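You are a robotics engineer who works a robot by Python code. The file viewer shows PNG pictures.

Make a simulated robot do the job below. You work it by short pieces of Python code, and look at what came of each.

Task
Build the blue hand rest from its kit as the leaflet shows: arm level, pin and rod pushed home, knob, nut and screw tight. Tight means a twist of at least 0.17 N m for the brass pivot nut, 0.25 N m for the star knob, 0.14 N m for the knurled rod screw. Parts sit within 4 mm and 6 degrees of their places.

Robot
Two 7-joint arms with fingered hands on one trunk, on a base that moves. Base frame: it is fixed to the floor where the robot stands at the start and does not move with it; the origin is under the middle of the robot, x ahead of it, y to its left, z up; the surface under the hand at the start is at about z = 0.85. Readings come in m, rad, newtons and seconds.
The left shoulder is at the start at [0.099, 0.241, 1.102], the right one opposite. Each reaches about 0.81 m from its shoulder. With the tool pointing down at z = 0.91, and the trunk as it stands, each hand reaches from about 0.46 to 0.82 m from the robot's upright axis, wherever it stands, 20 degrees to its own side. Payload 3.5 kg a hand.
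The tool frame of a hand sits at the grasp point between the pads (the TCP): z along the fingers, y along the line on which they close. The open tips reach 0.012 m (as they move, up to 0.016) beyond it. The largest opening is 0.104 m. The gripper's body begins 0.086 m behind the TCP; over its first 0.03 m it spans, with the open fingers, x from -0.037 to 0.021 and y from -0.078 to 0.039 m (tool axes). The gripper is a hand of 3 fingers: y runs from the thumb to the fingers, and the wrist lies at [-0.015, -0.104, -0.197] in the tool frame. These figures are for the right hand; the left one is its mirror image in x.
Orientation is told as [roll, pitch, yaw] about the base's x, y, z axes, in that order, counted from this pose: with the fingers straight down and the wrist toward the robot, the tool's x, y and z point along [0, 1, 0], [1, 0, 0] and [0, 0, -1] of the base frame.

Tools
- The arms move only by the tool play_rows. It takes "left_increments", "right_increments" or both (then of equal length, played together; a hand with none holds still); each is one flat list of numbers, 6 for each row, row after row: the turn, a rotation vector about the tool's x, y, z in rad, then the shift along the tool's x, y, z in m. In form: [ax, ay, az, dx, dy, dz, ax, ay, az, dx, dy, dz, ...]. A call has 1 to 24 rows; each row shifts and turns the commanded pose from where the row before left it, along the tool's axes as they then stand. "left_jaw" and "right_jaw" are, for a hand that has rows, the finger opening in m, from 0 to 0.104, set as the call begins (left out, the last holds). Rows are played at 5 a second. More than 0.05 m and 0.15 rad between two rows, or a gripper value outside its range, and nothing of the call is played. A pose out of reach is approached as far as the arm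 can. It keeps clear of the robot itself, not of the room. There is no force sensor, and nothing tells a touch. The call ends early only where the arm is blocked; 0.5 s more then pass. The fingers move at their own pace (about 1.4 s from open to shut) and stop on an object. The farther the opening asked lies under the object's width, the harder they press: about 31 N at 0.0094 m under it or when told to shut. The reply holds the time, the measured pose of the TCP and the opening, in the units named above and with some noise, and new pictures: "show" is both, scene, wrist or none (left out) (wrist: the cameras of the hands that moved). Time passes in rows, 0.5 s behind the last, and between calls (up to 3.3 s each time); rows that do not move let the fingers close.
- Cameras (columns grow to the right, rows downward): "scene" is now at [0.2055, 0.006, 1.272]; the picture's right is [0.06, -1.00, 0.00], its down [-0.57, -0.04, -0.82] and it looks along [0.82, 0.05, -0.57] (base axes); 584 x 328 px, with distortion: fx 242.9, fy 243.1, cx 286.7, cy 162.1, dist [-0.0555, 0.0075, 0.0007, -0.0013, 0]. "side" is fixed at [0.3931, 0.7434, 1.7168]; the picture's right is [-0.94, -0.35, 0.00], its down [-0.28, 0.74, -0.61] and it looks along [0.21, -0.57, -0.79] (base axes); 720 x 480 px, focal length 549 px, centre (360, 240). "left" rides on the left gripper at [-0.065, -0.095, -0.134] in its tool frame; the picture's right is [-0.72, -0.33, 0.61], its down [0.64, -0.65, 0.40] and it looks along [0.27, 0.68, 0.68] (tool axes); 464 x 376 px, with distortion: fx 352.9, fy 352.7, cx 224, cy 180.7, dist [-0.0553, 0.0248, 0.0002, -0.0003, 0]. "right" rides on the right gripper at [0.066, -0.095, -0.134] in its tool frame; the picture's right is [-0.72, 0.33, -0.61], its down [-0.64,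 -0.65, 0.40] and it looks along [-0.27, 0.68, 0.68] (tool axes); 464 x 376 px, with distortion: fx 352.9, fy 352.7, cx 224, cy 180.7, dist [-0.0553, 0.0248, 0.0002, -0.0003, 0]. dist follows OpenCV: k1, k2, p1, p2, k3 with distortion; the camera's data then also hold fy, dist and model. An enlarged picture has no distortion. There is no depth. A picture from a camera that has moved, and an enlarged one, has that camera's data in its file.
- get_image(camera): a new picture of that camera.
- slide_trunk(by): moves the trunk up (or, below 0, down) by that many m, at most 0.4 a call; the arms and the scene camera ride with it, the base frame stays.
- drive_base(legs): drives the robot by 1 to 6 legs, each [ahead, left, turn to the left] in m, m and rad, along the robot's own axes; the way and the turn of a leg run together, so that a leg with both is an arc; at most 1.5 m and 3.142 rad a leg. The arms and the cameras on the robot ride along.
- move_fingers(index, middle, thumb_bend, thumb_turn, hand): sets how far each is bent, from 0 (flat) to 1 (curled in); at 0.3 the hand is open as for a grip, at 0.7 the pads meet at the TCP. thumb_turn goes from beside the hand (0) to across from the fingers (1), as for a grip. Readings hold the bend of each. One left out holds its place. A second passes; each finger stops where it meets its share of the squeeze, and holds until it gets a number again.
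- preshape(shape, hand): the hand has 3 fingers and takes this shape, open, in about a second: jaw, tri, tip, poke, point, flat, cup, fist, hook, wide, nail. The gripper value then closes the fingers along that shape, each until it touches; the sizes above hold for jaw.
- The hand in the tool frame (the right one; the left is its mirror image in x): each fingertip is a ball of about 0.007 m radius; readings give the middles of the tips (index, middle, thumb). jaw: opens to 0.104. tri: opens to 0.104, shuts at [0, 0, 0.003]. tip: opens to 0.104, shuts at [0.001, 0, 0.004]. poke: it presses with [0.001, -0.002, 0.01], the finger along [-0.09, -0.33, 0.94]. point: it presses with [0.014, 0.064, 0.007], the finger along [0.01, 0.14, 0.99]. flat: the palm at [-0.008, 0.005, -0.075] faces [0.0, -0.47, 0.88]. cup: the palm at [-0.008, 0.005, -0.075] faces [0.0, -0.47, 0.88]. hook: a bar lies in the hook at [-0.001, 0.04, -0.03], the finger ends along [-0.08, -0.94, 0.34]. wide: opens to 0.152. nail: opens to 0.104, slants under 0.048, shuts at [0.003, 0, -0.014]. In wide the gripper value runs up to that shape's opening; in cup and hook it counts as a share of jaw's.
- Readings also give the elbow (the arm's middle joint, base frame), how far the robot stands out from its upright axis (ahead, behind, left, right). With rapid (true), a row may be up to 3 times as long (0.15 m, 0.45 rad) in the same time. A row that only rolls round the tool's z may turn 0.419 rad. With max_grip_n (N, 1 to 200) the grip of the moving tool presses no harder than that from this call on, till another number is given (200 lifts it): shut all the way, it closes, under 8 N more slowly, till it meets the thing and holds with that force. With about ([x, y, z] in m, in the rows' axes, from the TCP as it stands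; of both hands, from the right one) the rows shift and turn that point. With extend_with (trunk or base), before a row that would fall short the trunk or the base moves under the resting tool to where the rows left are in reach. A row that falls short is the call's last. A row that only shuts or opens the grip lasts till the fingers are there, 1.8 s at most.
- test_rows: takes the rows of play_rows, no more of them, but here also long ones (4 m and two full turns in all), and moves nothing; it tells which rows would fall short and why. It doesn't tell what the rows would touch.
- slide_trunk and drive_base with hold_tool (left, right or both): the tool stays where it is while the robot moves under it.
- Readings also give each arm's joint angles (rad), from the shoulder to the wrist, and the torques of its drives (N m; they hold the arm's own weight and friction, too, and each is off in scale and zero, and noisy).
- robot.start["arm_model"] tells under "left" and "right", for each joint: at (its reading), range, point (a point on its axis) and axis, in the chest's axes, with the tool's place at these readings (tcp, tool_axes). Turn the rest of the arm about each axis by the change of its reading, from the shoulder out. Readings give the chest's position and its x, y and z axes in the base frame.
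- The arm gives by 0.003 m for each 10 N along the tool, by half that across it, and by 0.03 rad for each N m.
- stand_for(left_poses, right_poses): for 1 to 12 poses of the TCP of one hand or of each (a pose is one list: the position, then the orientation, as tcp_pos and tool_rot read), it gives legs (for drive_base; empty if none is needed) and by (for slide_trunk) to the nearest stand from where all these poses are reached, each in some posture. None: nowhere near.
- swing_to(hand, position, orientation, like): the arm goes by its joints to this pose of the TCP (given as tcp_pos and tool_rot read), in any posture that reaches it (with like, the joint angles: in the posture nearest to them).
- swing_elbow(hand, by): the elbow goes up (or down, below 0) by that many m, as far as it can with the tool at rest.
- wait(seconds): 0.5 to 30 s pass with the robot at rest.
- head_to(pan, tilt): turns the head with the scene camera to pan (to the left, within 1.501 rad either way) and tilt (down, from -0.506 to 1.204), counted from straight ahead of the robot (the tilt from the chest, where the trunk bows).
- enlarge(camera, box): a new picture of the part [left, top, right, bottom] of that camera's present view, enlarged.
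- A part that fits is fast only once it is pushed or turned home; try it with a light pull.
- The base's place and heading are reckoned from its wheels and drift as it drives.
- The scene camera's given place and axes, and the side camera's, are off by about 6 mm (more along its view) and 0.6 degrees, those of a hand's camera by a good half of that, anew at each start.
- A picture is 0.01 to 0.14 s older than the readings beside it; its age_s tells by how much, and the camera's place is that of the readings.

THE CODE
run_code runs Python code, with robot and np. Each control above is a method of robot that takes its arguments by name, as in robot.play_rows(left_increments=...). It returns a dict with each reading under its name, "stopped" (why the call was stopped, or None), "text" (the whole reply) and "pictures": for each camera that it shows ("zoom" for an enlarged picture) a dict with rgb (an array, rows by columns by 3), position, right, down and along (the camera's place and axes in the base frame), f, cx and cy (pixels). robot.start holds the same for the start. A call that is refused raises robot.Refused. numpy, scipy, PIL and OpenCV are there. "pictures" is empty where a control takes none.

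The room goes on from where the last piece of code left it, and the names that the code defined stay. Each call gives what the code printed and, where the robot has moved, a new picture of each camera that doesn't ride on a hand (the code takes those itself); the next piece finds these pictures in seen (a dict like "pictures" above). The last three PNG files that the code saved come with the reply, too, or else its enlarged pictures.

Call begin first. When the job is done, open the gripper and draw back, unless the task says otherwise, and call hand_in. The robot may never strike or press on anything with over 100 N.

Request:
begin()

```text
The code runs in /workdir/runs/start0.
clock: 0.0
left_tcp_pos: [0.4671, 0.306, 1.1419]
left_tool_rot: [0.003, 0.001, 0.0]
left_width: 0.1039
left_shape: jaw
left_bend: [0.3, 0.3, 0.3, 0.97]
left_fingertips: [[-0.0059, 0.0582, 0.0025], [0.0108, 0.0591, 0.0038], [0.0005, -0.0581, 0.0022]]
left_joint angles: [1.836, 1.005, -0.691, 1.993, 1.414, -2.011, 0.813]
left_joint torques: [9.61, -1.48, 3.27, -0.35, -0.33, 0.54, -0.01]
left_elbow: [0.2745, 0.484, 1.131]
right_tcp_pos: [0.5601, -0.0938, 1.1118]
right_tool_rot: [0.0, 0.0, 0.0]
right_width: 0.1037
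right_shape: jaw
right_bend: [0.3, 0.3, 0.3, 0.97]
right_fingertips: [[0.0059, 0.0579, 0.0026], [-0.0111, 0.06, 0.004], [-0.0002, -0.0593, 0.0019]]
right_joint angles: [1.868, 0.346, -0.948, 1.669, 1.031, -1.972, 1.037]
right_joint torques: [14.54, 0.21, 4.82, 1.13, -0.38, 0.38, 0.11]
right_elbow: [0.387, -0.3209, 1.1414]
trunk travel left (down, up): [-0.2, 0.554]
robot x, y, heading: [0.0011, 0.003, 0.004]
stands out: [0.636, 0.24, 0.562, 0.393]
chest position: [0.0798, -0.001, 1.1047]
chest axes: [[0.9752, 0.0, -0.2213], [0.0, 1.0, 0.0], [0.2213, 0.0, 0.9752]]
head pan, tilt: [0.065, 0.607]
at 0 s; pictures: scene, side
```

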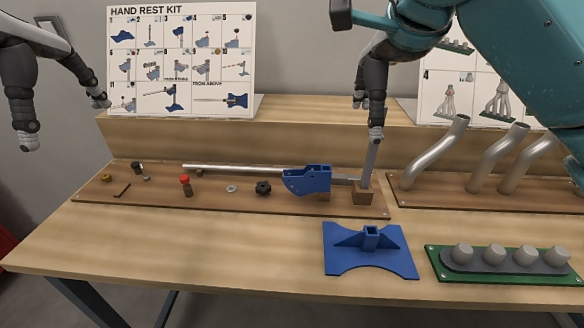

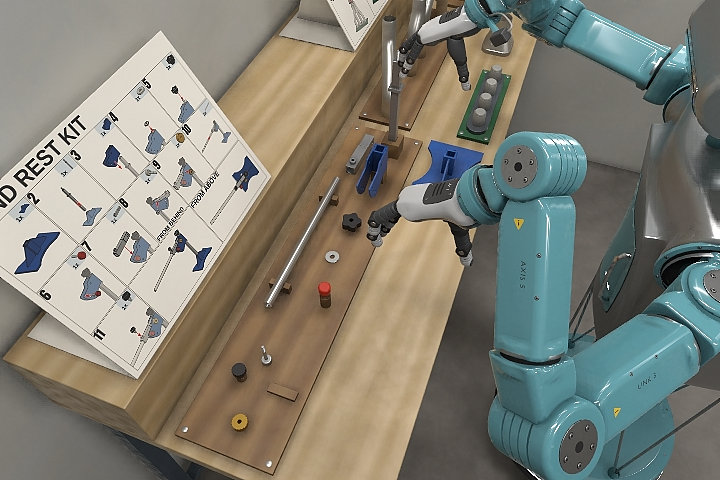

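```python
from PIL import Image
print(robot.start.keys())
def save(p,name,scale=1):
    im=Image.fromarray(np.asarray(p['rgb'] if isinstance(p,dict) else p).astype(np.uint8))
    if scale!=1: im=im.resize((int(im.width*scale),int(im.height*scale)),Image.LANCZOS)
    im.save(name)
r=robot.enlarge(camera='scene',box=[100,0,260,120])
print(r['text']); print({k:v for k,v in r['pictures']['zoom'].items() if k!='rgb'}, r['pictures']['zoom']['rgb'].shape)
save(r['pictures']['zoom'],'a.png')
r=robot.enlarge(camera='side',box=[0,20,280,380])
save(r['pictures']['zoom'],'b.png')
print(robot.start['arm_model'])
```

```text
dict_keys(['stopped', 'text', 'clock', 'left_tcp_pos', 'left_tool_rot', 'left_width', 'left_shape', 'left_bend', 'left_fingertips', 'left_joint angles', 'left_joint torques', 'left_elbow', 'right_tcp_pos', 'right_tool_rot', 'right_width', 'right_shape', 'right_bend', 'right_fingertips', 'right_joint angles', 'right_joint torques', 'right_elbow', 'trunk travel left (down, up)', 'robot x, y, heading', 'stands out', 'chest position', 'chest axes', 'head pan, tilt', 'pictures', 'arm_model'])
2.54 times; it has an f, cx and cy of its own
{'position': array([0.2055, 0.006 , 1.272 ]), 'right': array([ 0.0644, -0.9979,  0.    ]), 'down': array([-0.5693, -0.0367, -0.8213]), 'along': array([ 0.8196,  0.0529, -0.5705]), 'f': 616.0, 'cx': 575.2, 'cy': 434.1, 'age_s': 0.048} (327, 584, 3)
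{'left': {'at': [1.83609, 1.00531, -0.69045, 1.99352, 1.41284, -2.0101, 0.81332], 'range': [[-1.15192, 2.96706], [-0.40143, 2.56563], [-2.56563, 2.56563], [0.03491, 2.51327], [-2.86234, 2.86234], [-2.00713, 2.00713], [-3.00197, 3.00197]], 'point': [[0.02, 0.1735, 0.0], [0.02, 0.2405, 0.0], [0.0668, 0.3169, 0.0127], [0.185, 0.4854, 0.0678], [0.2092, 0.4449, 0.1487], [0.2237, 0.3204, 0.2906], [0.2657, 0.3204, 0.2551]], 'axis': [[0.0, -1.0, 0.0], [-0.2622, 0.0, 0.965], [-0.5171, -0.8443, -0.1405], [0.7952, -0.4131, -0.4439], [-0.0768, 0.6576, -0.7495], [-0.469, -0.6872, -0.5548], [-0.7636, -0.0001, 0.6456]], 'slides': [False, False, False, False, False, False, False], 'tcp': [0.3692, 0.3053, 0.1213], 'tool_axes': [[-0.0002, 1.0, -0.0001], [0.9752, 0.0002, 0.2213], [0.2213, 0.0, -0.9752]]}, 'right': {'at': [1.8675, 0.34627, -0.94684, 1.66801, 1.03079, -1.97152, 1.0369], 'range': [[-1.15192, 2.96706], [-0.40143, 2.56563], [-2.56563, 2.56563], [0.03491, 2.51327], [-2.86234, 2.86234], [-2.00713, 2.00713], [-3.00197, 3.00197]], 'point': [[0.02, -0.1735, 0.0], [0.02, -0.2405, 0.0], [0.1014, -0.2712, 0.0249], [0.294, -0.321, 0.1013], [0.3204, -0.2579, 0.1653], [0.3213, -0.1079, 0.2807], [0.3633, -0.1079, 0.2451]], 'axis': [[0.0, -1.0, 0.0], [0.2924, 0.0, -0.9563], [0.8995, -0.3395, 0.2751], [-0.427, -0.5495, 0.7181], [0.005, 0.7927, 0.6095], [0.5561, -0.5088, 0.6572], [0.7633, -0.0002, -0.646]], 'slides': [False, False, False, False, False, False, False], 'tcp': [0.4667, -0.0928, 0.1114], 'tool_axes': [[0.0001, 1.0, -0.0002], [0.9753, -0.0001, 0.2209], [0.2209, -0.0002, -0.9753]]}}
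at 0 s; pictures: a.png, b.png
```

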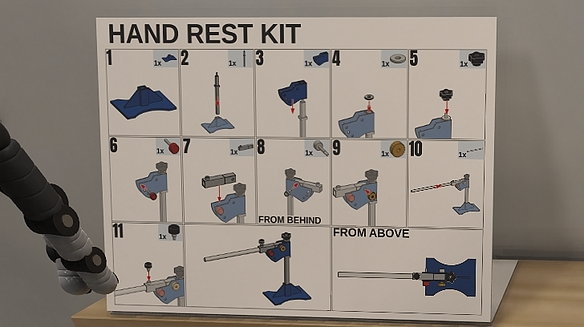

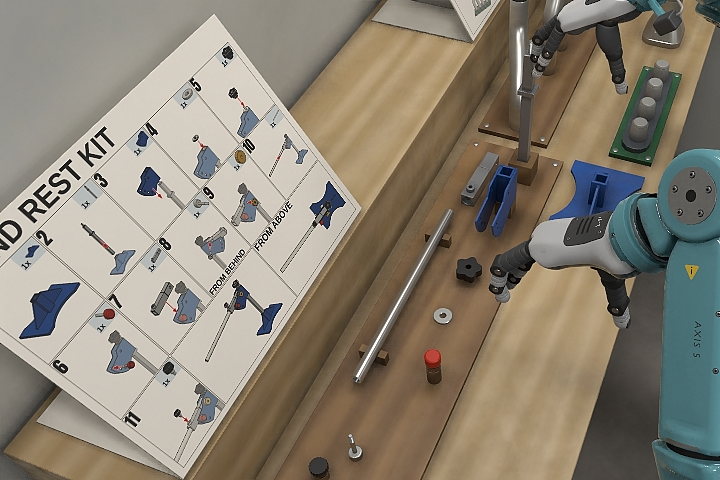

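```python
def zoom(cam,box,name=None,scale=1):
    r=robot.enlarge(camera=cam,box=list(map(int,box)))
    p=r['pictures']['zoom']
    if name: save(p,name,scale)
    return p
zoom('scene',[104,14,196,58],'a.png',2)
zoom('scene',[165,14,257,58],'b.png',2)
zoom('scene',[104,48,196,88],'c.png',2)
```

```text
at 0 s; pictures: a.png, b.png, c.png
```

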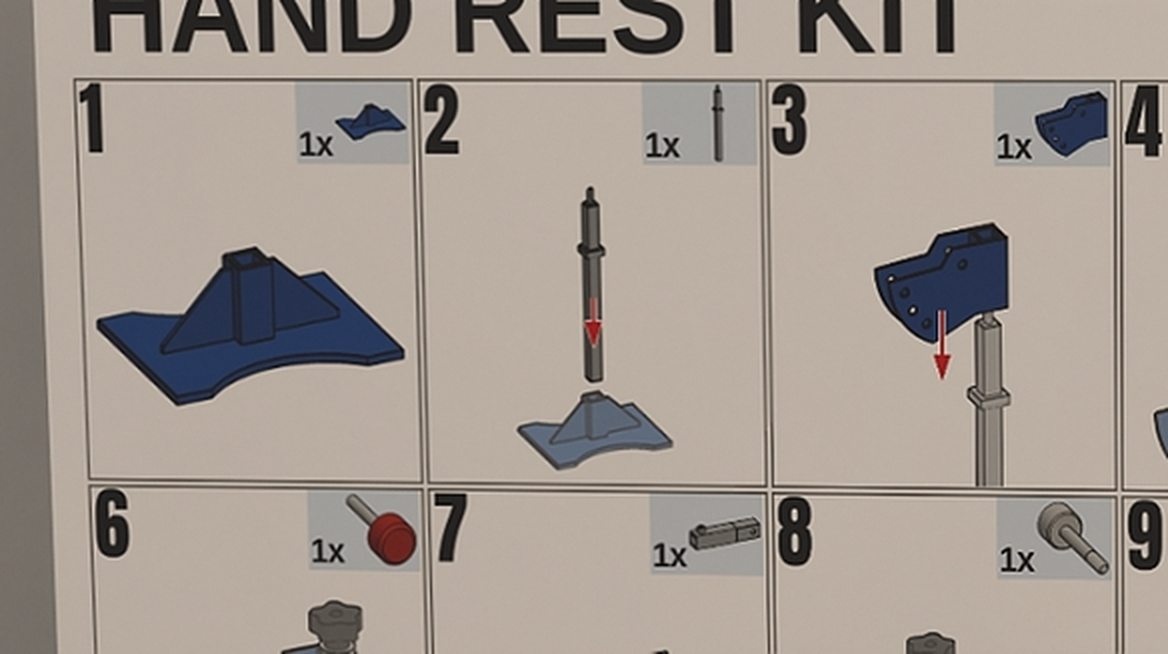

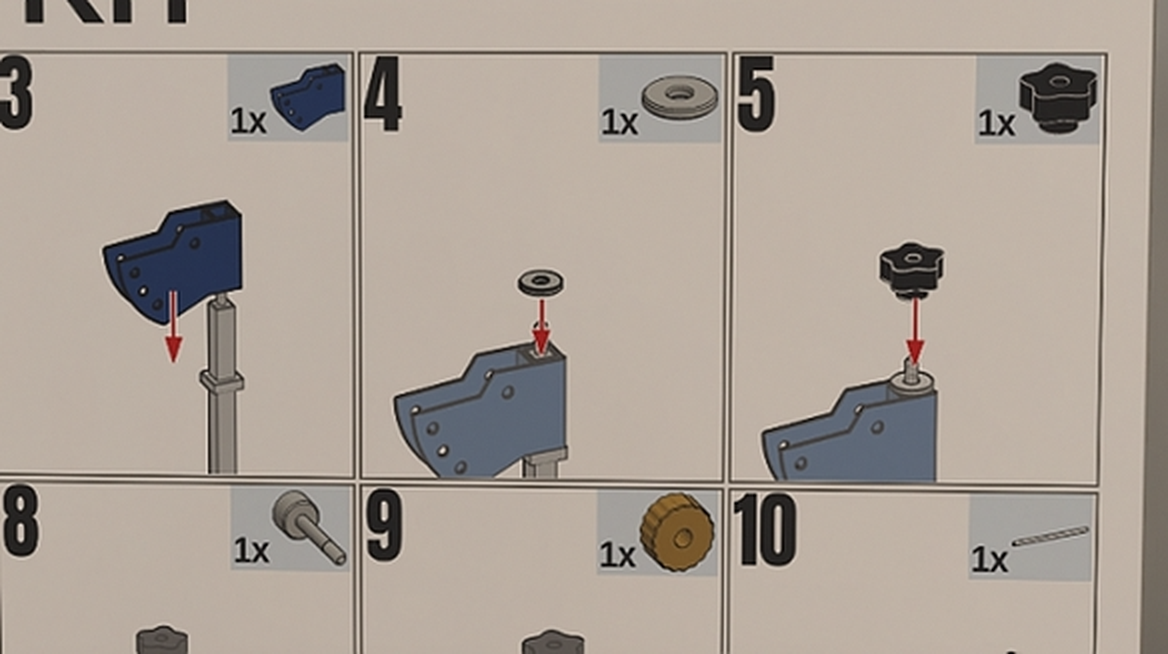

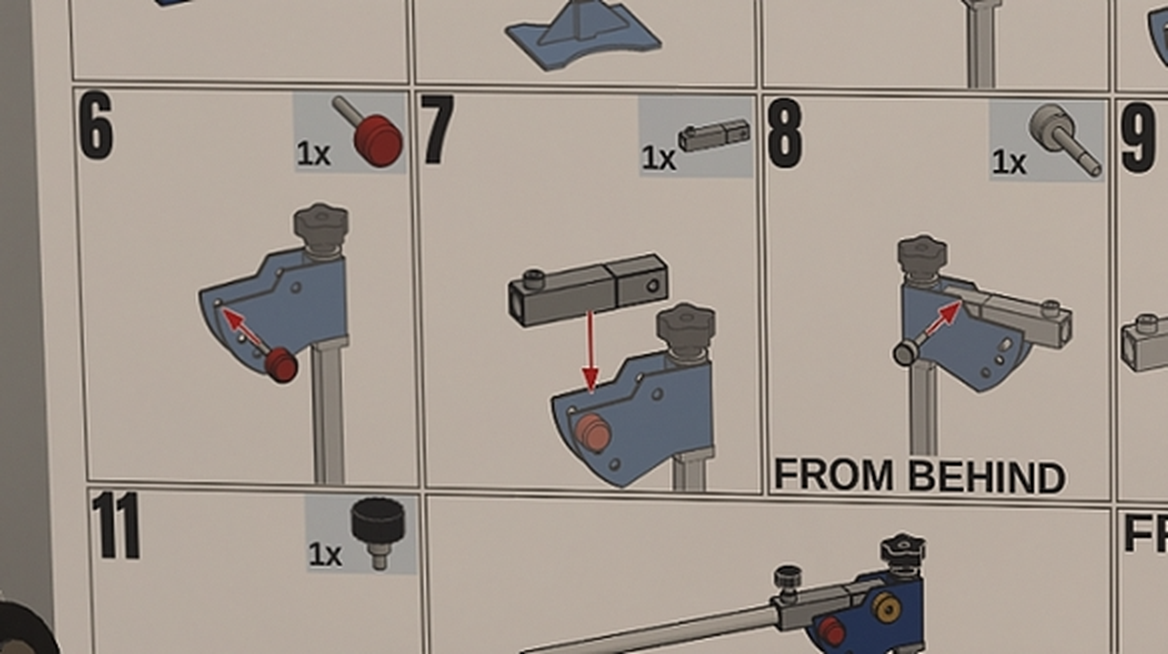

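```python
zoom('scene',[165,48,257,88],'a.png',2)
zoom('scene',[104,76,196,120],'b.png',2)
zoom('scene',[165,76,257,120],'c.png',2)
```

```text
at 0 s; pictures: a.png, b.png, c.png
```

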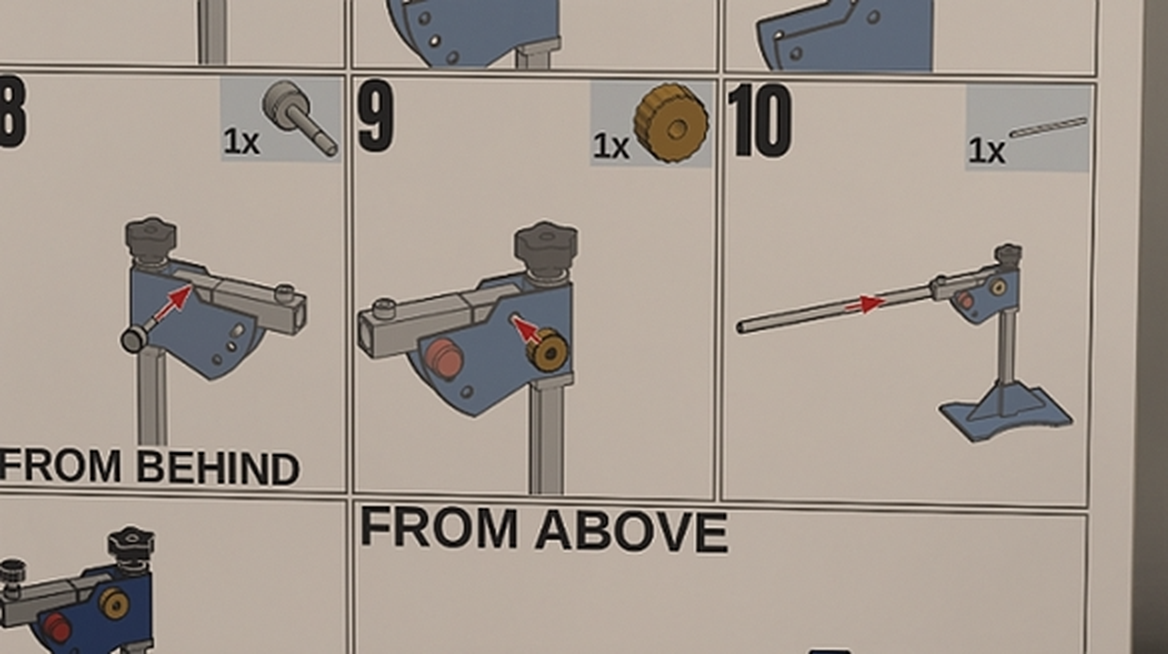

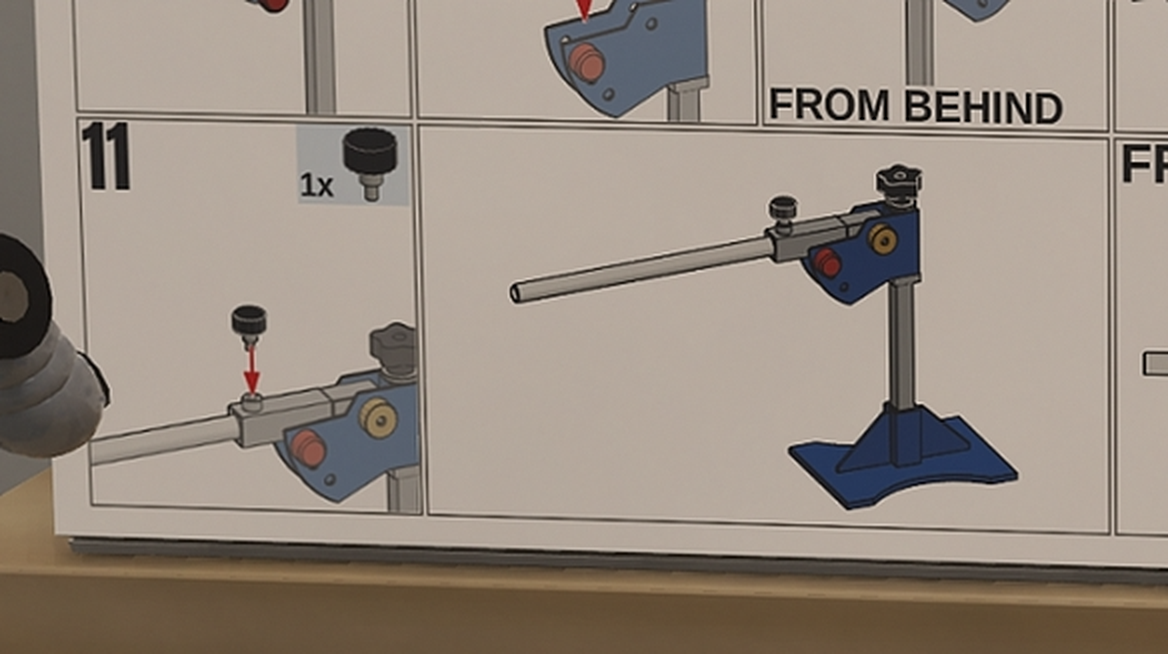

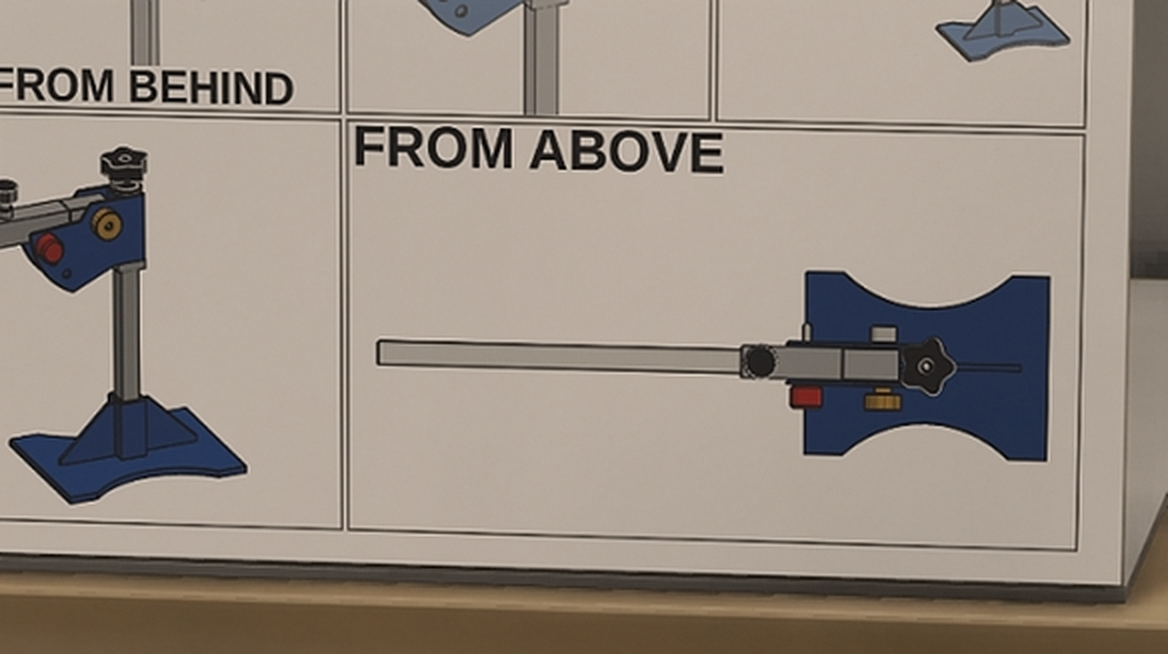

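```python
zoom('scene',[70,150,210,215],'a.png',2)
zoom('scene',[215,130,395,220],'b.png',2)
zoom('scene',[300,200,440,290],'c.png',2)
```

```text
at 0 s; pictures: a.png, b.png, c.png
```

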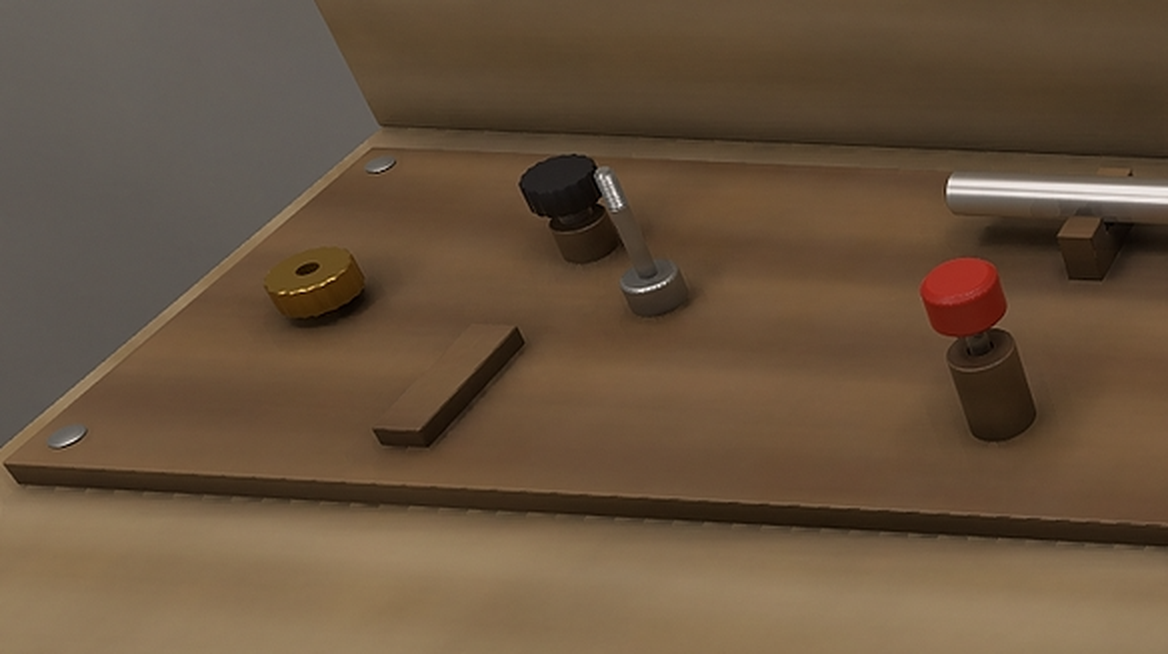

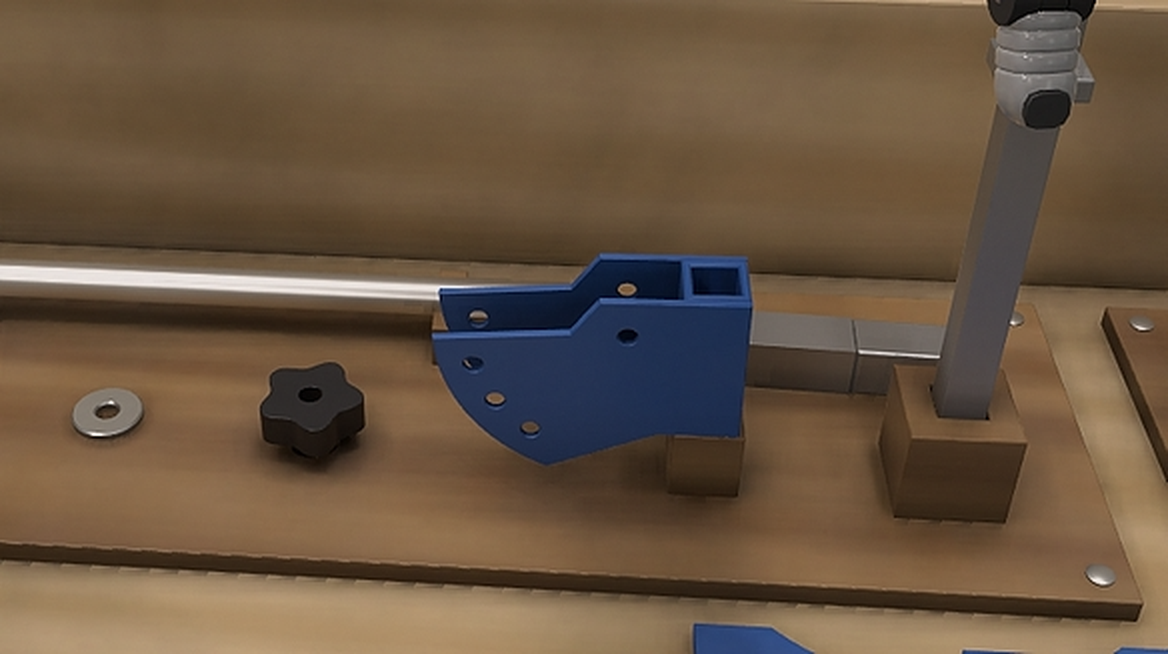

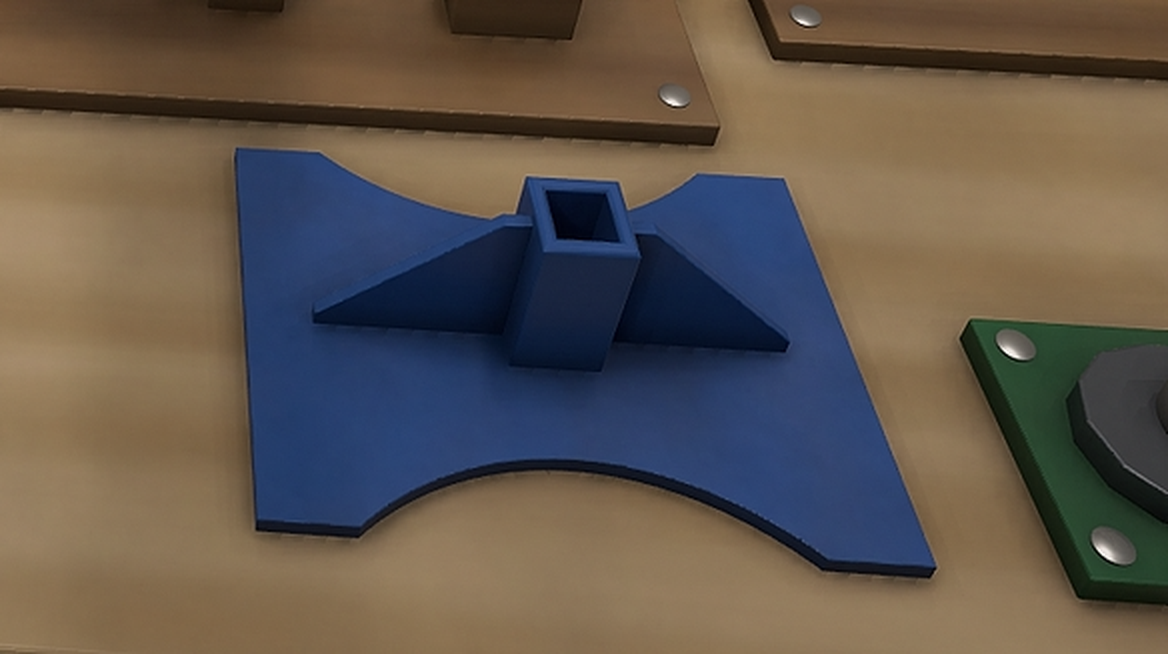

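```python
zoom('side',[200,330,340,450],'a.png',1.5)
zoom('side',[330,60,500,220],'b.png',1.5)
zoom('side',[250,180,400,320],'c.png',1.5)
```

```text
at 0 s; pictures: a.png, b.png, c.png
```

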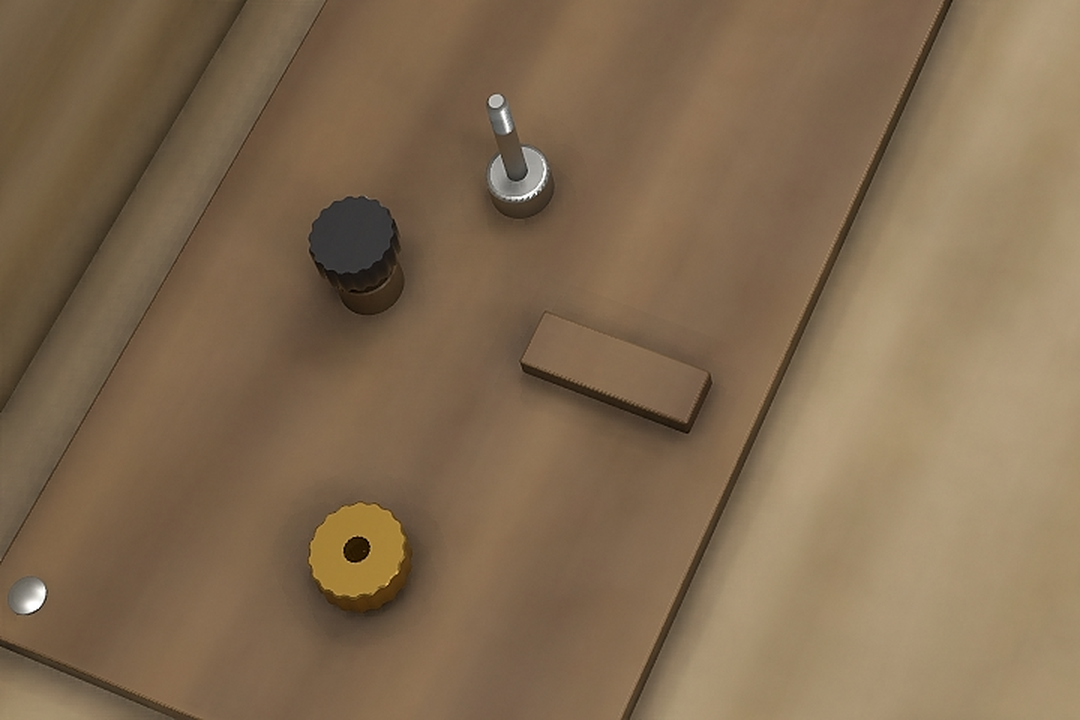

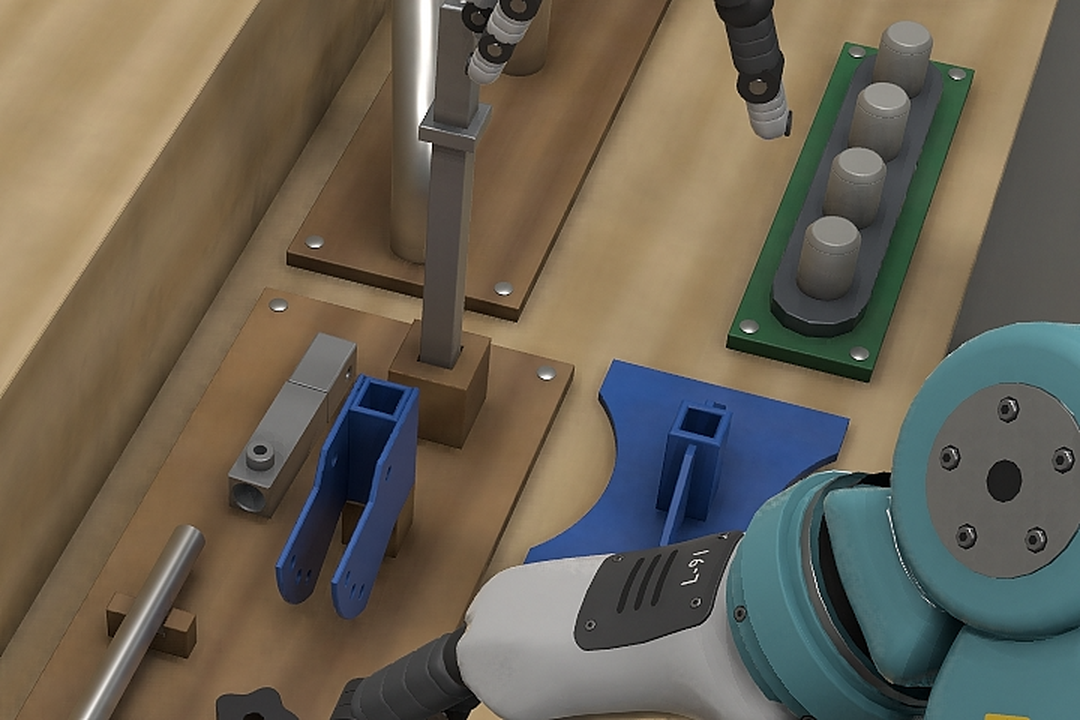

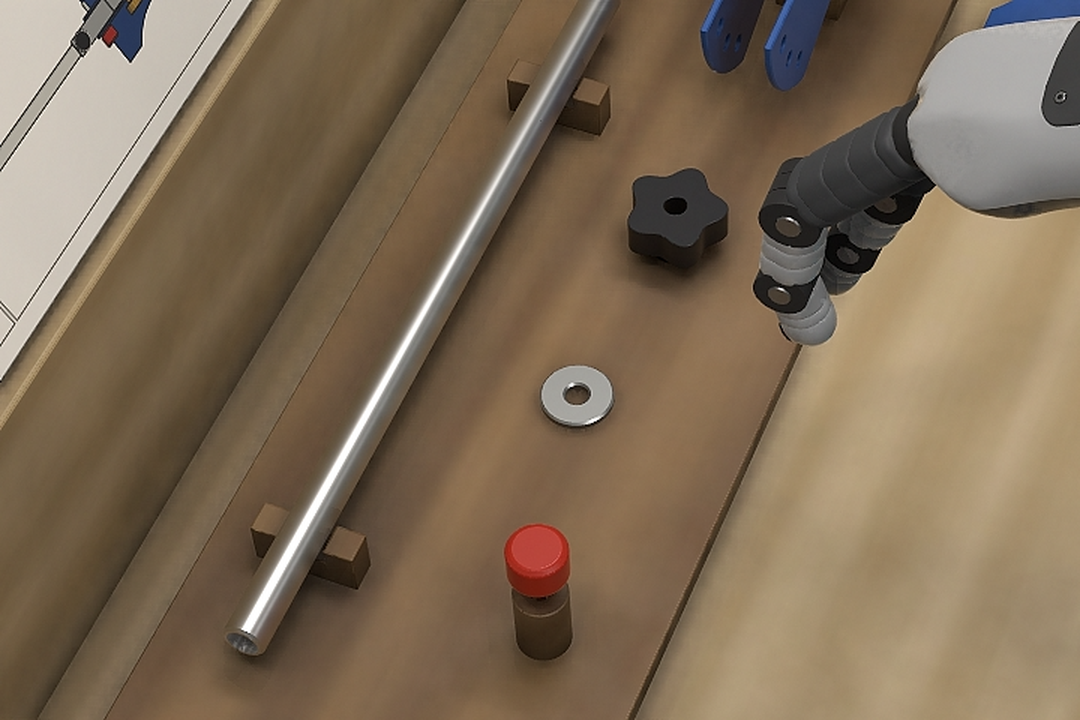

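```python
import time, cv2, pickle
from scipy.spatial.transform import Rotation as Rot
from scipy.optimize import least_squares
np.set_printoptions(precision=4,suppress=True,linewidth=160)
for k,p in robot.start['pictures'].items(): print(k,{a:b for a,b in p.items() if a!='rgb'})
def Kof(p):
    return np.array([[p['f'],0,p['cx']],[0,p.get('fy',p['f']),p['cy']],[0,0,1.]]), np.array(p.get('dist',[0,0,0,0,0]),float)
def Rof(p):
    M=np.array([p['right'],p['down'],p['along']],float).T
    U,_,V=np.linalg.svd(M); return U@V
def ray(p,uv):
    K,D=Kof(p)
    n=cv2.undistortPoints(np.array([[uv]],float),K,D)[0,0]
    d=Rof(p)@np.array([n[0],n[1],1.]); return np.array(p['position'],float),d/np.linalg.norm(d)
def proj(p,X):
    K,D=Kof(p); X=np.atleast_2d(X).astype(float)
    Y=(X-np.array(p['position']))@Rof(p)
    return cv2.projectPoints(Y,np.zeros(3),np.zeros(3),K,D)[0][:,0,:]
def tri(*obs):
    A=np.zeros((3,3));b=np.zeros(3);rs=[ray(p,uv) for p,uv in obs]
    for o,d in rs:
        M=np.eye(3)-np.outer(d,d);A+=M;b+=M@o
    X=np.linalg.solve(A,b)
    return X,[round(float(np.linalg.norm(np.cross(X-o,d))),4) for o,d in rs]
def onplane(p,uv,val,ax=2):
    o,d=ray(p,uv); return o+d*(val-o[ax])/d[ax]
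S0=robot.start['pictures']['scene'];D0=robot.start['pictures']['side']
sa=zoom('scene',[70,150,210,215]);sb=zoom('scene',[215,130,395,220]);sc=zoom('scene',[300,200,440,290])
da=zoom('side',[200,330,340,450]);db=zoom('side',[330,60,500,220]);dc=zoom('side',[250,180,400,320])
def T(n,s,a,d,b): print(n,*tri((s,np.array(a)/2),(d,np.array(b)/1.5)))
T('nut top',sa,(307,268),da,(356,549))
T('screw top',sa,(560,176),da,(353,236))
T('bolt tip',sa,(603,171),da,(497,101))
T('board rivet',sa,(380,164),da,(27,595))
T('pin top',sa,(959,279),dc,(537,547))
T('rod end',sa,(948,192),dc,(241,641))
T('washer',sb,(106,409),dc,(577,393))
T('knob top',sb,(310,394),dc,(676,206))
T('head sq top',sb,(715,280),db,(382,399))
T('rivet',sb,(1101,575),db,(546,373))
T('post holder',sb,(1027,443),db,(489,337))
T('post holder',sb,(907,438),db,(466,388))
T('socket top',sc,(583,215),db,(700,422))
T('base corner',sc,(783,180),db,(613,361))
T('base corner',sc,(936,568),db,(849,419))
T('base corner',sc,(236,149),db,(528,549))
```

```text
scene {'position': array([0.2055, 0.006 , 1.272 ]), 'right': array([ 0.0644, -0.9979,  0.    ]), 'down': array([-0.5693, -0.0367, -0.8213]), 'along': array([ 0.8196,  0.0529, -0.5705]), 'f': 242.9, 'cx': 286.7, 'cy': 162.1, 'fy': 243.1, 'dist': array([-0.0555,  0.0075,  0.0007, -0.0013,  0.    ]), 'model': 'radial', 'age_s': 0.048}
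right {'position': array([ 0.4636, -0.0269,  1.2451]), 'right': array([ 0.3267, -0.7192,  0.6133]), 'down': array([-0.6532, -0.6408, -0.4034]), 'along': array([ 0.683 , -0.2687, -0.6791]), 'f': 352.9, 'cx': 224.0, 'cy': 180.7, 'fy': 352.7, 'dist': array([-0.0553,  0.0248,  0.0002, -0.0003,  0.    ]), 'model': 'radial', 'age_s': 0.025}
left {'position': array([0.3721, 0.2403, 1.277 ]), 'right': array([-0.3253, -0.7194, -0.6137]), 'down': array([-0.6533,  0.6402, -0.4041]), 'along': array([ 0.6836,  0.2695, -0.6782]), 'f': 352.9, 'cx': 224.0, 'cy': 180.7, 'fy': 352.7, 'dist': array([-0.0553,  0.0248,  0.0002, -0.0003,  0.    ]), 'model': 'radial', 'age_s': 0.035}
side {'position': array([0.3931, 0.7434, 1.7168]), 'right': array([-0.9373, -0.3484,  0.    ]), 'down': array([-0.2754,  0.7409, -0.6126]), 'along': array([ 0.2134, -0.5742, -0.7904]), 'f': 549.2, 'cx': 360.0, 'cy': 240.0, 'age_s': 0.04}
nut top [0.6732 0.5283 0.8783] [0.003, 0.003]
screw top [0.7092 0.4569 0.8934] [0.0033, 0.0033]
bolt tip [0.6824 0.4172 0.9164] [0.003, 0.003]
board rivet [0.7527 0.5645 0.8634] [0.0034, 0.0034]
pin top [0.6333 0.2776 0.9182] [0.0026, 0.0026]
rod end [0.7236 0.3283 0.8834] [0.0022, 0.0022]
washer [0.6616 0.1782 0.8654] [0.003, 0.003]
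knob top [0.6535 0.0949 0.8844] [0.0031, 0.0031]
head sq top [ 0.6462 -0.0516  0.9501] [0.0034, 0.0034]
rivet [ 0.6039 -0.1932  0.8584] [0.0032, 0.0032]
post holder [ 0.6279 -0.165   0.8981] [0.0029, 0.0029]
post holder [ 0.6263 -0.123   0.9001] [0.0022, 0.0022]
socket top [ 0.5141 -0.1348  0.9044] [0.0024, 0.0024]
base corner [ 0.5756 -0.2206  0.8522] [0.0031, 0.0031]
base corner [ 0.4517 -0.221   0.8503] [0.002, 0.002]
base corner [ 0.5685 -0.0508  0.8713] [0.0042, 0.0042]
at 0 s; pictures: 019_zoom.png, 020_zoom.png, 021_zoom.png
```

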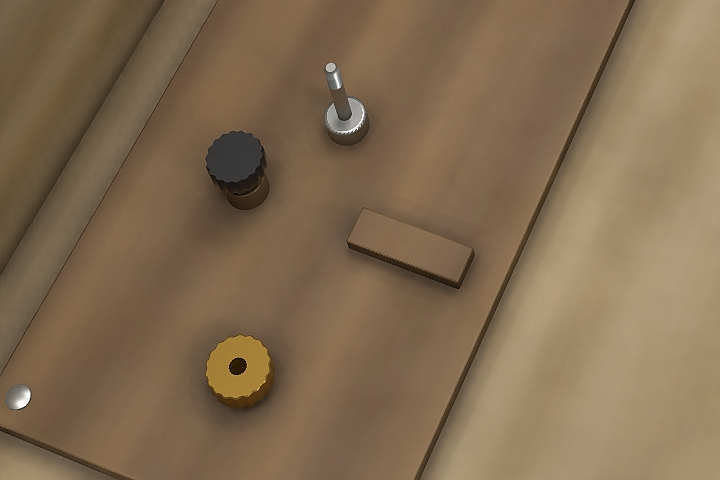

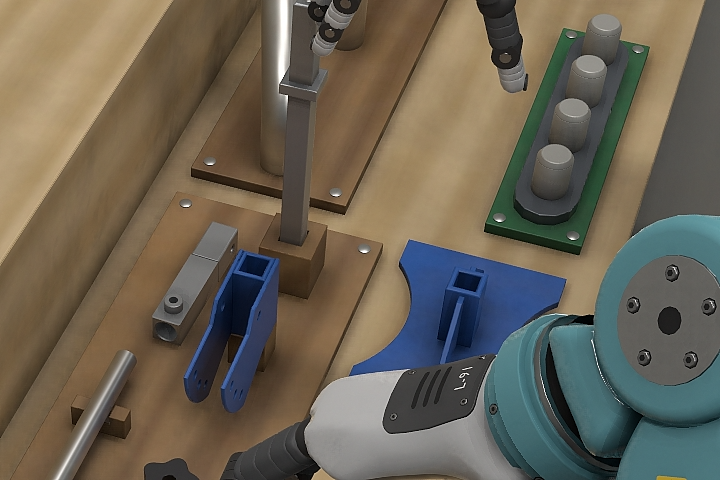

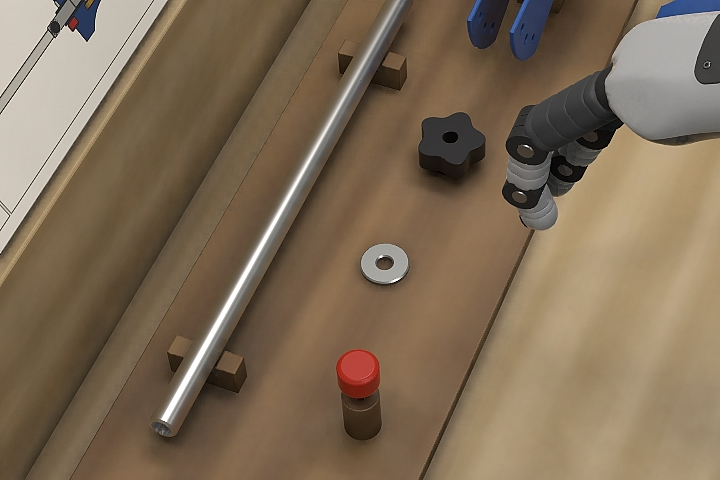

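```python
def img(cam):
    return robot.get_image(camera=cam)['pictures'][cam]
save(img('left'),'a.png',2);save(img('right'),'b.png',2)
zoom('scene',[320,0,440,210],'c.png',2)
r=robot.get_image(camera='right');print(r.keys(), r['text'])
```

```text
dict_keys(['stopped', 'text', 'taken', 'pictures']) taken
at 0 s; pictures: a.png, b.png, c.png
```

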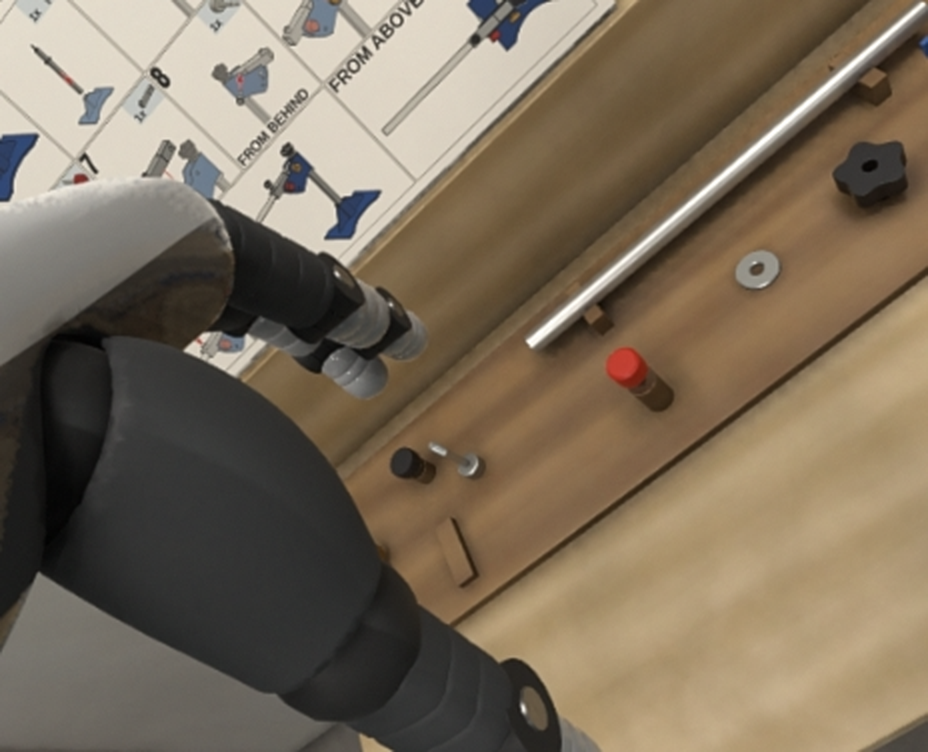

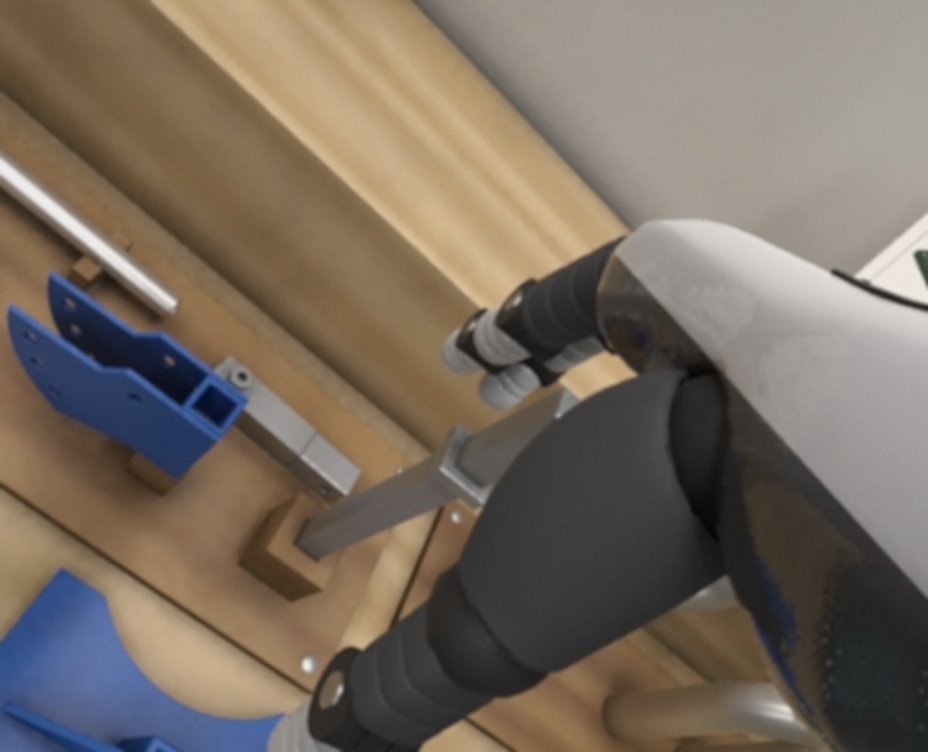

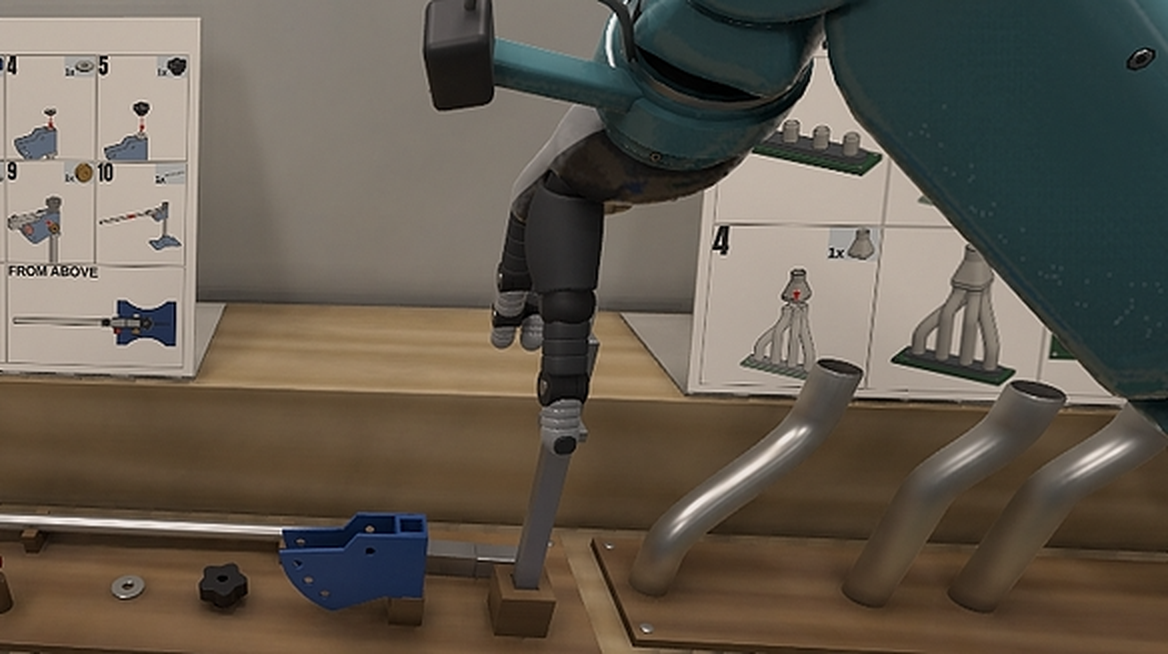

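```python
R0=np.array([[0,1,0],[1,0,0],[0,0,-1.]]).T
def rpy2R(rpy): return Rot.from_euler('xyz',rpy).as_matrix()@R0
def R2rpy(R): return Rot.from_matrix(R@R0.T).as_euler('xyz')
def RD(r=0,p=0,y=0): return rpy2R(np.radians([r,p,y]))
def rv(v): return Rot.from_rotvec(np.array(v,float)).as_matrix()
def rlog(R): return Rot.from_matrix(R).as_rotvec()
last=dict(robot.start)
def upd(r):
    for k,v in r.items():
        if k not in('pictures',): last[k]=v
    if r.get('stopped'): print('STOPPED:',r['stopped'])
    return r
def meas(h): return np.array(last[h+'_tcp_pos'],float),rpy2R(last[h+'_tool_rot'])
cmd={h:meas(h) for h in('left','right')}
def mkrows(p,R,targets,step=0.04,astep=0.12):
    rows=[]
    for (p1,R1) in targets:
        p1=np.array(p1,float);w=rlog(R.T@R1)
        n=max(1,int(np.ceil(max(np.linalg.norm(p1-p)/step,np.linalg.norm(w)/astep)-1e-9)))
        dp=(p1-p)/n
        for i in range(n):
            rows.append(np.r_[w/n,R.T@dp]);R=R@rv(w/n);p=p+dp
    return rows,p,R
def applyrows(p,R,rows):
    for r in rows: p=p+R@r[3:];R=R@rv(r[:3])
    return p,R
def st(h):
    p,R=meas(h);pc,Rc=cmd[h]
    print(h,'pos',p,'rpy',np.degrees(R2rpy(R)).round(1),'err mm',((p-pc)*1000).round(1),'deg',np.degrees(rlog(R@Rc.T)).round(1),'w',last[h+'_width'],'q',np.round(last[h+'_joint angles'],2))
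def path(h,targets,step=0.04,astep=0.12,jaw=None,grip=None,quiet=False,extra=0,**kw):
    rows,_,_=mkrows(*cmd[h],targets,step,astep)
    rows+= [np.zeros(6)]*extra
    for i in range(0,len(rows),24):
        ch=rows[i:i+24];a={h+'_increments':[float(x) for x in np.ravel(ch)]}
        if jaw is not None and i==0: a[h+'_jaw']=float(jaw)
        if grip is not None and i==0: a['max_grip_n']=float(grip)
        r=upd(robot.play_rows(**a,**kw))
        cmd[h]=applyrows(*cmd[h],ch)
        if r.get('stopped'):
            print(r['text'][:600]);cmd[h]=meas(h);break
    if not quiet: st(h)
    return r
def go(h,p=None,R=None,**kw):
    return path(h,[(cmd[h][0] if p is None else p,cmd[h][1] if R is None else R)],**kw)
def rel(h,d,**kw): return go(h,cmd[h][0]+np.array(d,float),**kw)
def test(h,targets):
    rows,_,_=mkrows(*cmd[h],targets,10,10)
    return robot.test_rows(**{h+'_increments':[float(x) for x in np.ravel(rows)]})['text']
print(test('right',[([0.50,-0.12,1.16],RD(0,0,20))]))
r=go('right',[0.50,-0.12,1.16],RD(0,0,20))
print(r['text'])
```

```text
every row is in reach
right fingertips at the last pose, as now bent (base frame): [[0.552, -0.094, 1.157], [0.559, -0.109, 1.156], [0.444, -0.139, 1.158]]
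right pos [ 0.5001 -0.1176  1.1579] rpy [ 0.1 -0.1 20.2] err mm [ 0.1  2.4 -2.1] deg [ 0.1 -0.1  0.2] w 0.1036 q [ 2.08  0.59 -1.03  1.8   1.47 -1.77  0.85]
clock: 1.2
left_tcp_pos: [0.4673, 0.3061, 1.1416]
left_tool_rot: [0.003, 0.001, 0.0]
left_width: 0.1039
left_shape: jaw
left_bend: [0.3, 0.3, 0.3, 0.97]
left_fingertips: [[-0.0059, 0.0582, 0.0025], [0.0108, 0.0591, 0.0038], [0.0005, -0.0581, 0.0022]]
left_joint angles: [1.838, 1.007, -0.693, 1.993, 1.414, -2.009, 0.813]
left_joint torques: [10.03, -1.35, 2.98, -0.41, -0.32, 0.44, -0.03]
left_elbow: [0.2776, 0.4863, 1.1309]
right_tcp_pos: [0.5001, -0.1176, 1.1579]
right_tool_rot: [0.001, -0.002, 0.352]
right_width: 0.1036
right_shape: jaw
right_bend: [0.3, 0.3, 0.3, 0.97]
right_fingertips: [[0.0059, 0.0579, 0.0026], [-0.0111, 0.06, 0.004], [-0.0002, -0.0593, 0.0019]]
right_joint angles: [2.084, 0.588, -1.035, 1.803, 1.466, -1.773, 0.846]
right_joint torques: [12.57, -0.81, 4.96, -0.55, -0.32, 0.39, 0.17]
right_elbow: [0.3504, -0.3893, 1.1924]
right joints allow a turn about the tool's z of: [2.094, -1.92]
trunk travel left (down, up): [-0.2, 0.554]
robot x, y, heading: [0.0011, 0.003, 0.004]
stands out: [0.578, 0.24, 0.563, 0.461]
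chest position: [0.08, -0.001, 1.1046]
chest axes: [[0.9751, 0.0, -0.2217], [0.0, 1.0, 0.0], [0.2217, 0.0, 0.9751]]
head pan, tilt: [0.065, 0.607]
at 1 s; pictures: scene, side
```

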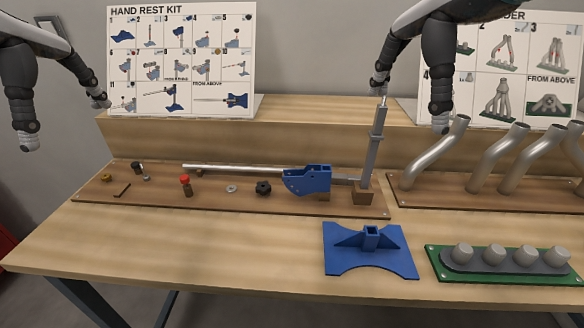

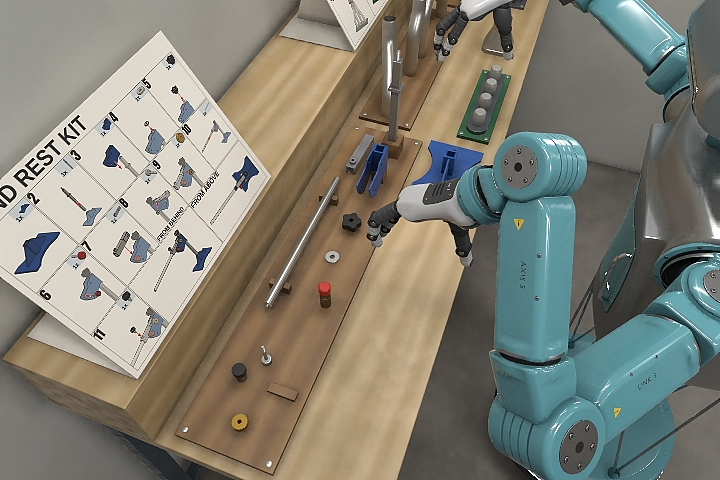

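```python
def wait(s=0.5): return upd(robot.wait(seconds=s))
for i in range(4):
    wait(0.5);st('right')
r=go('right',[0.50,-0.12,1.18],RD(0,0,0))
for i in range(3):
    wait(0.5);st('right')
zoom('scene',[330,80,440,215],'c.png',2)
```

```text
right pos [ 0.4996 -0.1176  1.1581] rpy [ 0.2 -0.1 19.9] err mm [-0.4  2.4 -1.9] deg [ 0.2 -0.  -0.1] w 0.1036 q [ 2.08  0.59 -1.03  1.8   1.47 -1.78  0.85]
right pos [ 0.4996 -0.1176  1.1582] rpy [ 0.2 -0.1 19.9] err mm [-0.4  2.4 -1.8] deg [ 0.2 -0.  -0.1] w 0.1036 q [ 2.08  0.59 -1.03  1.8   1.47 -1.78  0.85]
right pos [ 0.4996 -0.1175  1.1581] rpy [ 0.2 -0.1 19.9] err mm [-0.4  2.5 -1.9] deg [ 0.2 -0.  -0.1] w 0.1036 q [ 2.08  0.59 -1.03  1.8   1.47 -1.78  0.85]
right pos [ 0.4996 -0.1176  1.1582] rpy [ 0.2 -0.1 19.9] err mm [-0.4  2.4 -1.8] deg [ 0.2 -0.  -0.1] w 0.1036 q [ 2.08  0.59 -1.03  1.8   1.47 -1.78  0.85]
right pos [ 0.4988 -0.1184  1.1794] rpy [0.3 0.2 0.1] err mm [-1.2  1.6 -0.6] deg [0.3 0.2 0.1] w 0.1036 q [ 2.34  0.55 -1.3   1.74  1.52 -1.8   1.18]
right pos [ 0.499  -0.1186  1.1797] rpy [0.3 0.1 0.2] err mm [-1.   1.4 -0.3] deg [0.3 0.1 0.2] w 0.1036 q [ 2.34  0.55 -1.3   1.74  1.52 -1.8   1.18]
right pos [ 0.499  -0.1184  1.1796] rpy [0.3 0.1 0.2] err mm [-1.   1.6 -0.4] deg [0.3 0.1 0.2] w 0.1036 q [ 2.34  0.55 -1.3   1.74  1.52 -1.8   1.18]
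right pos [ 0.499  -0.1184  1.1796] rpy [0.3 0.1 0.2] err mm [-1.   1.6 -0.4] deg [0.3 0.1 0.2] w 0.1036 q [ 2.34  0.55 -1.3   1.74  1.52 -1.8   1.18]
at 6 s; pictures: scene, side, c.png
```

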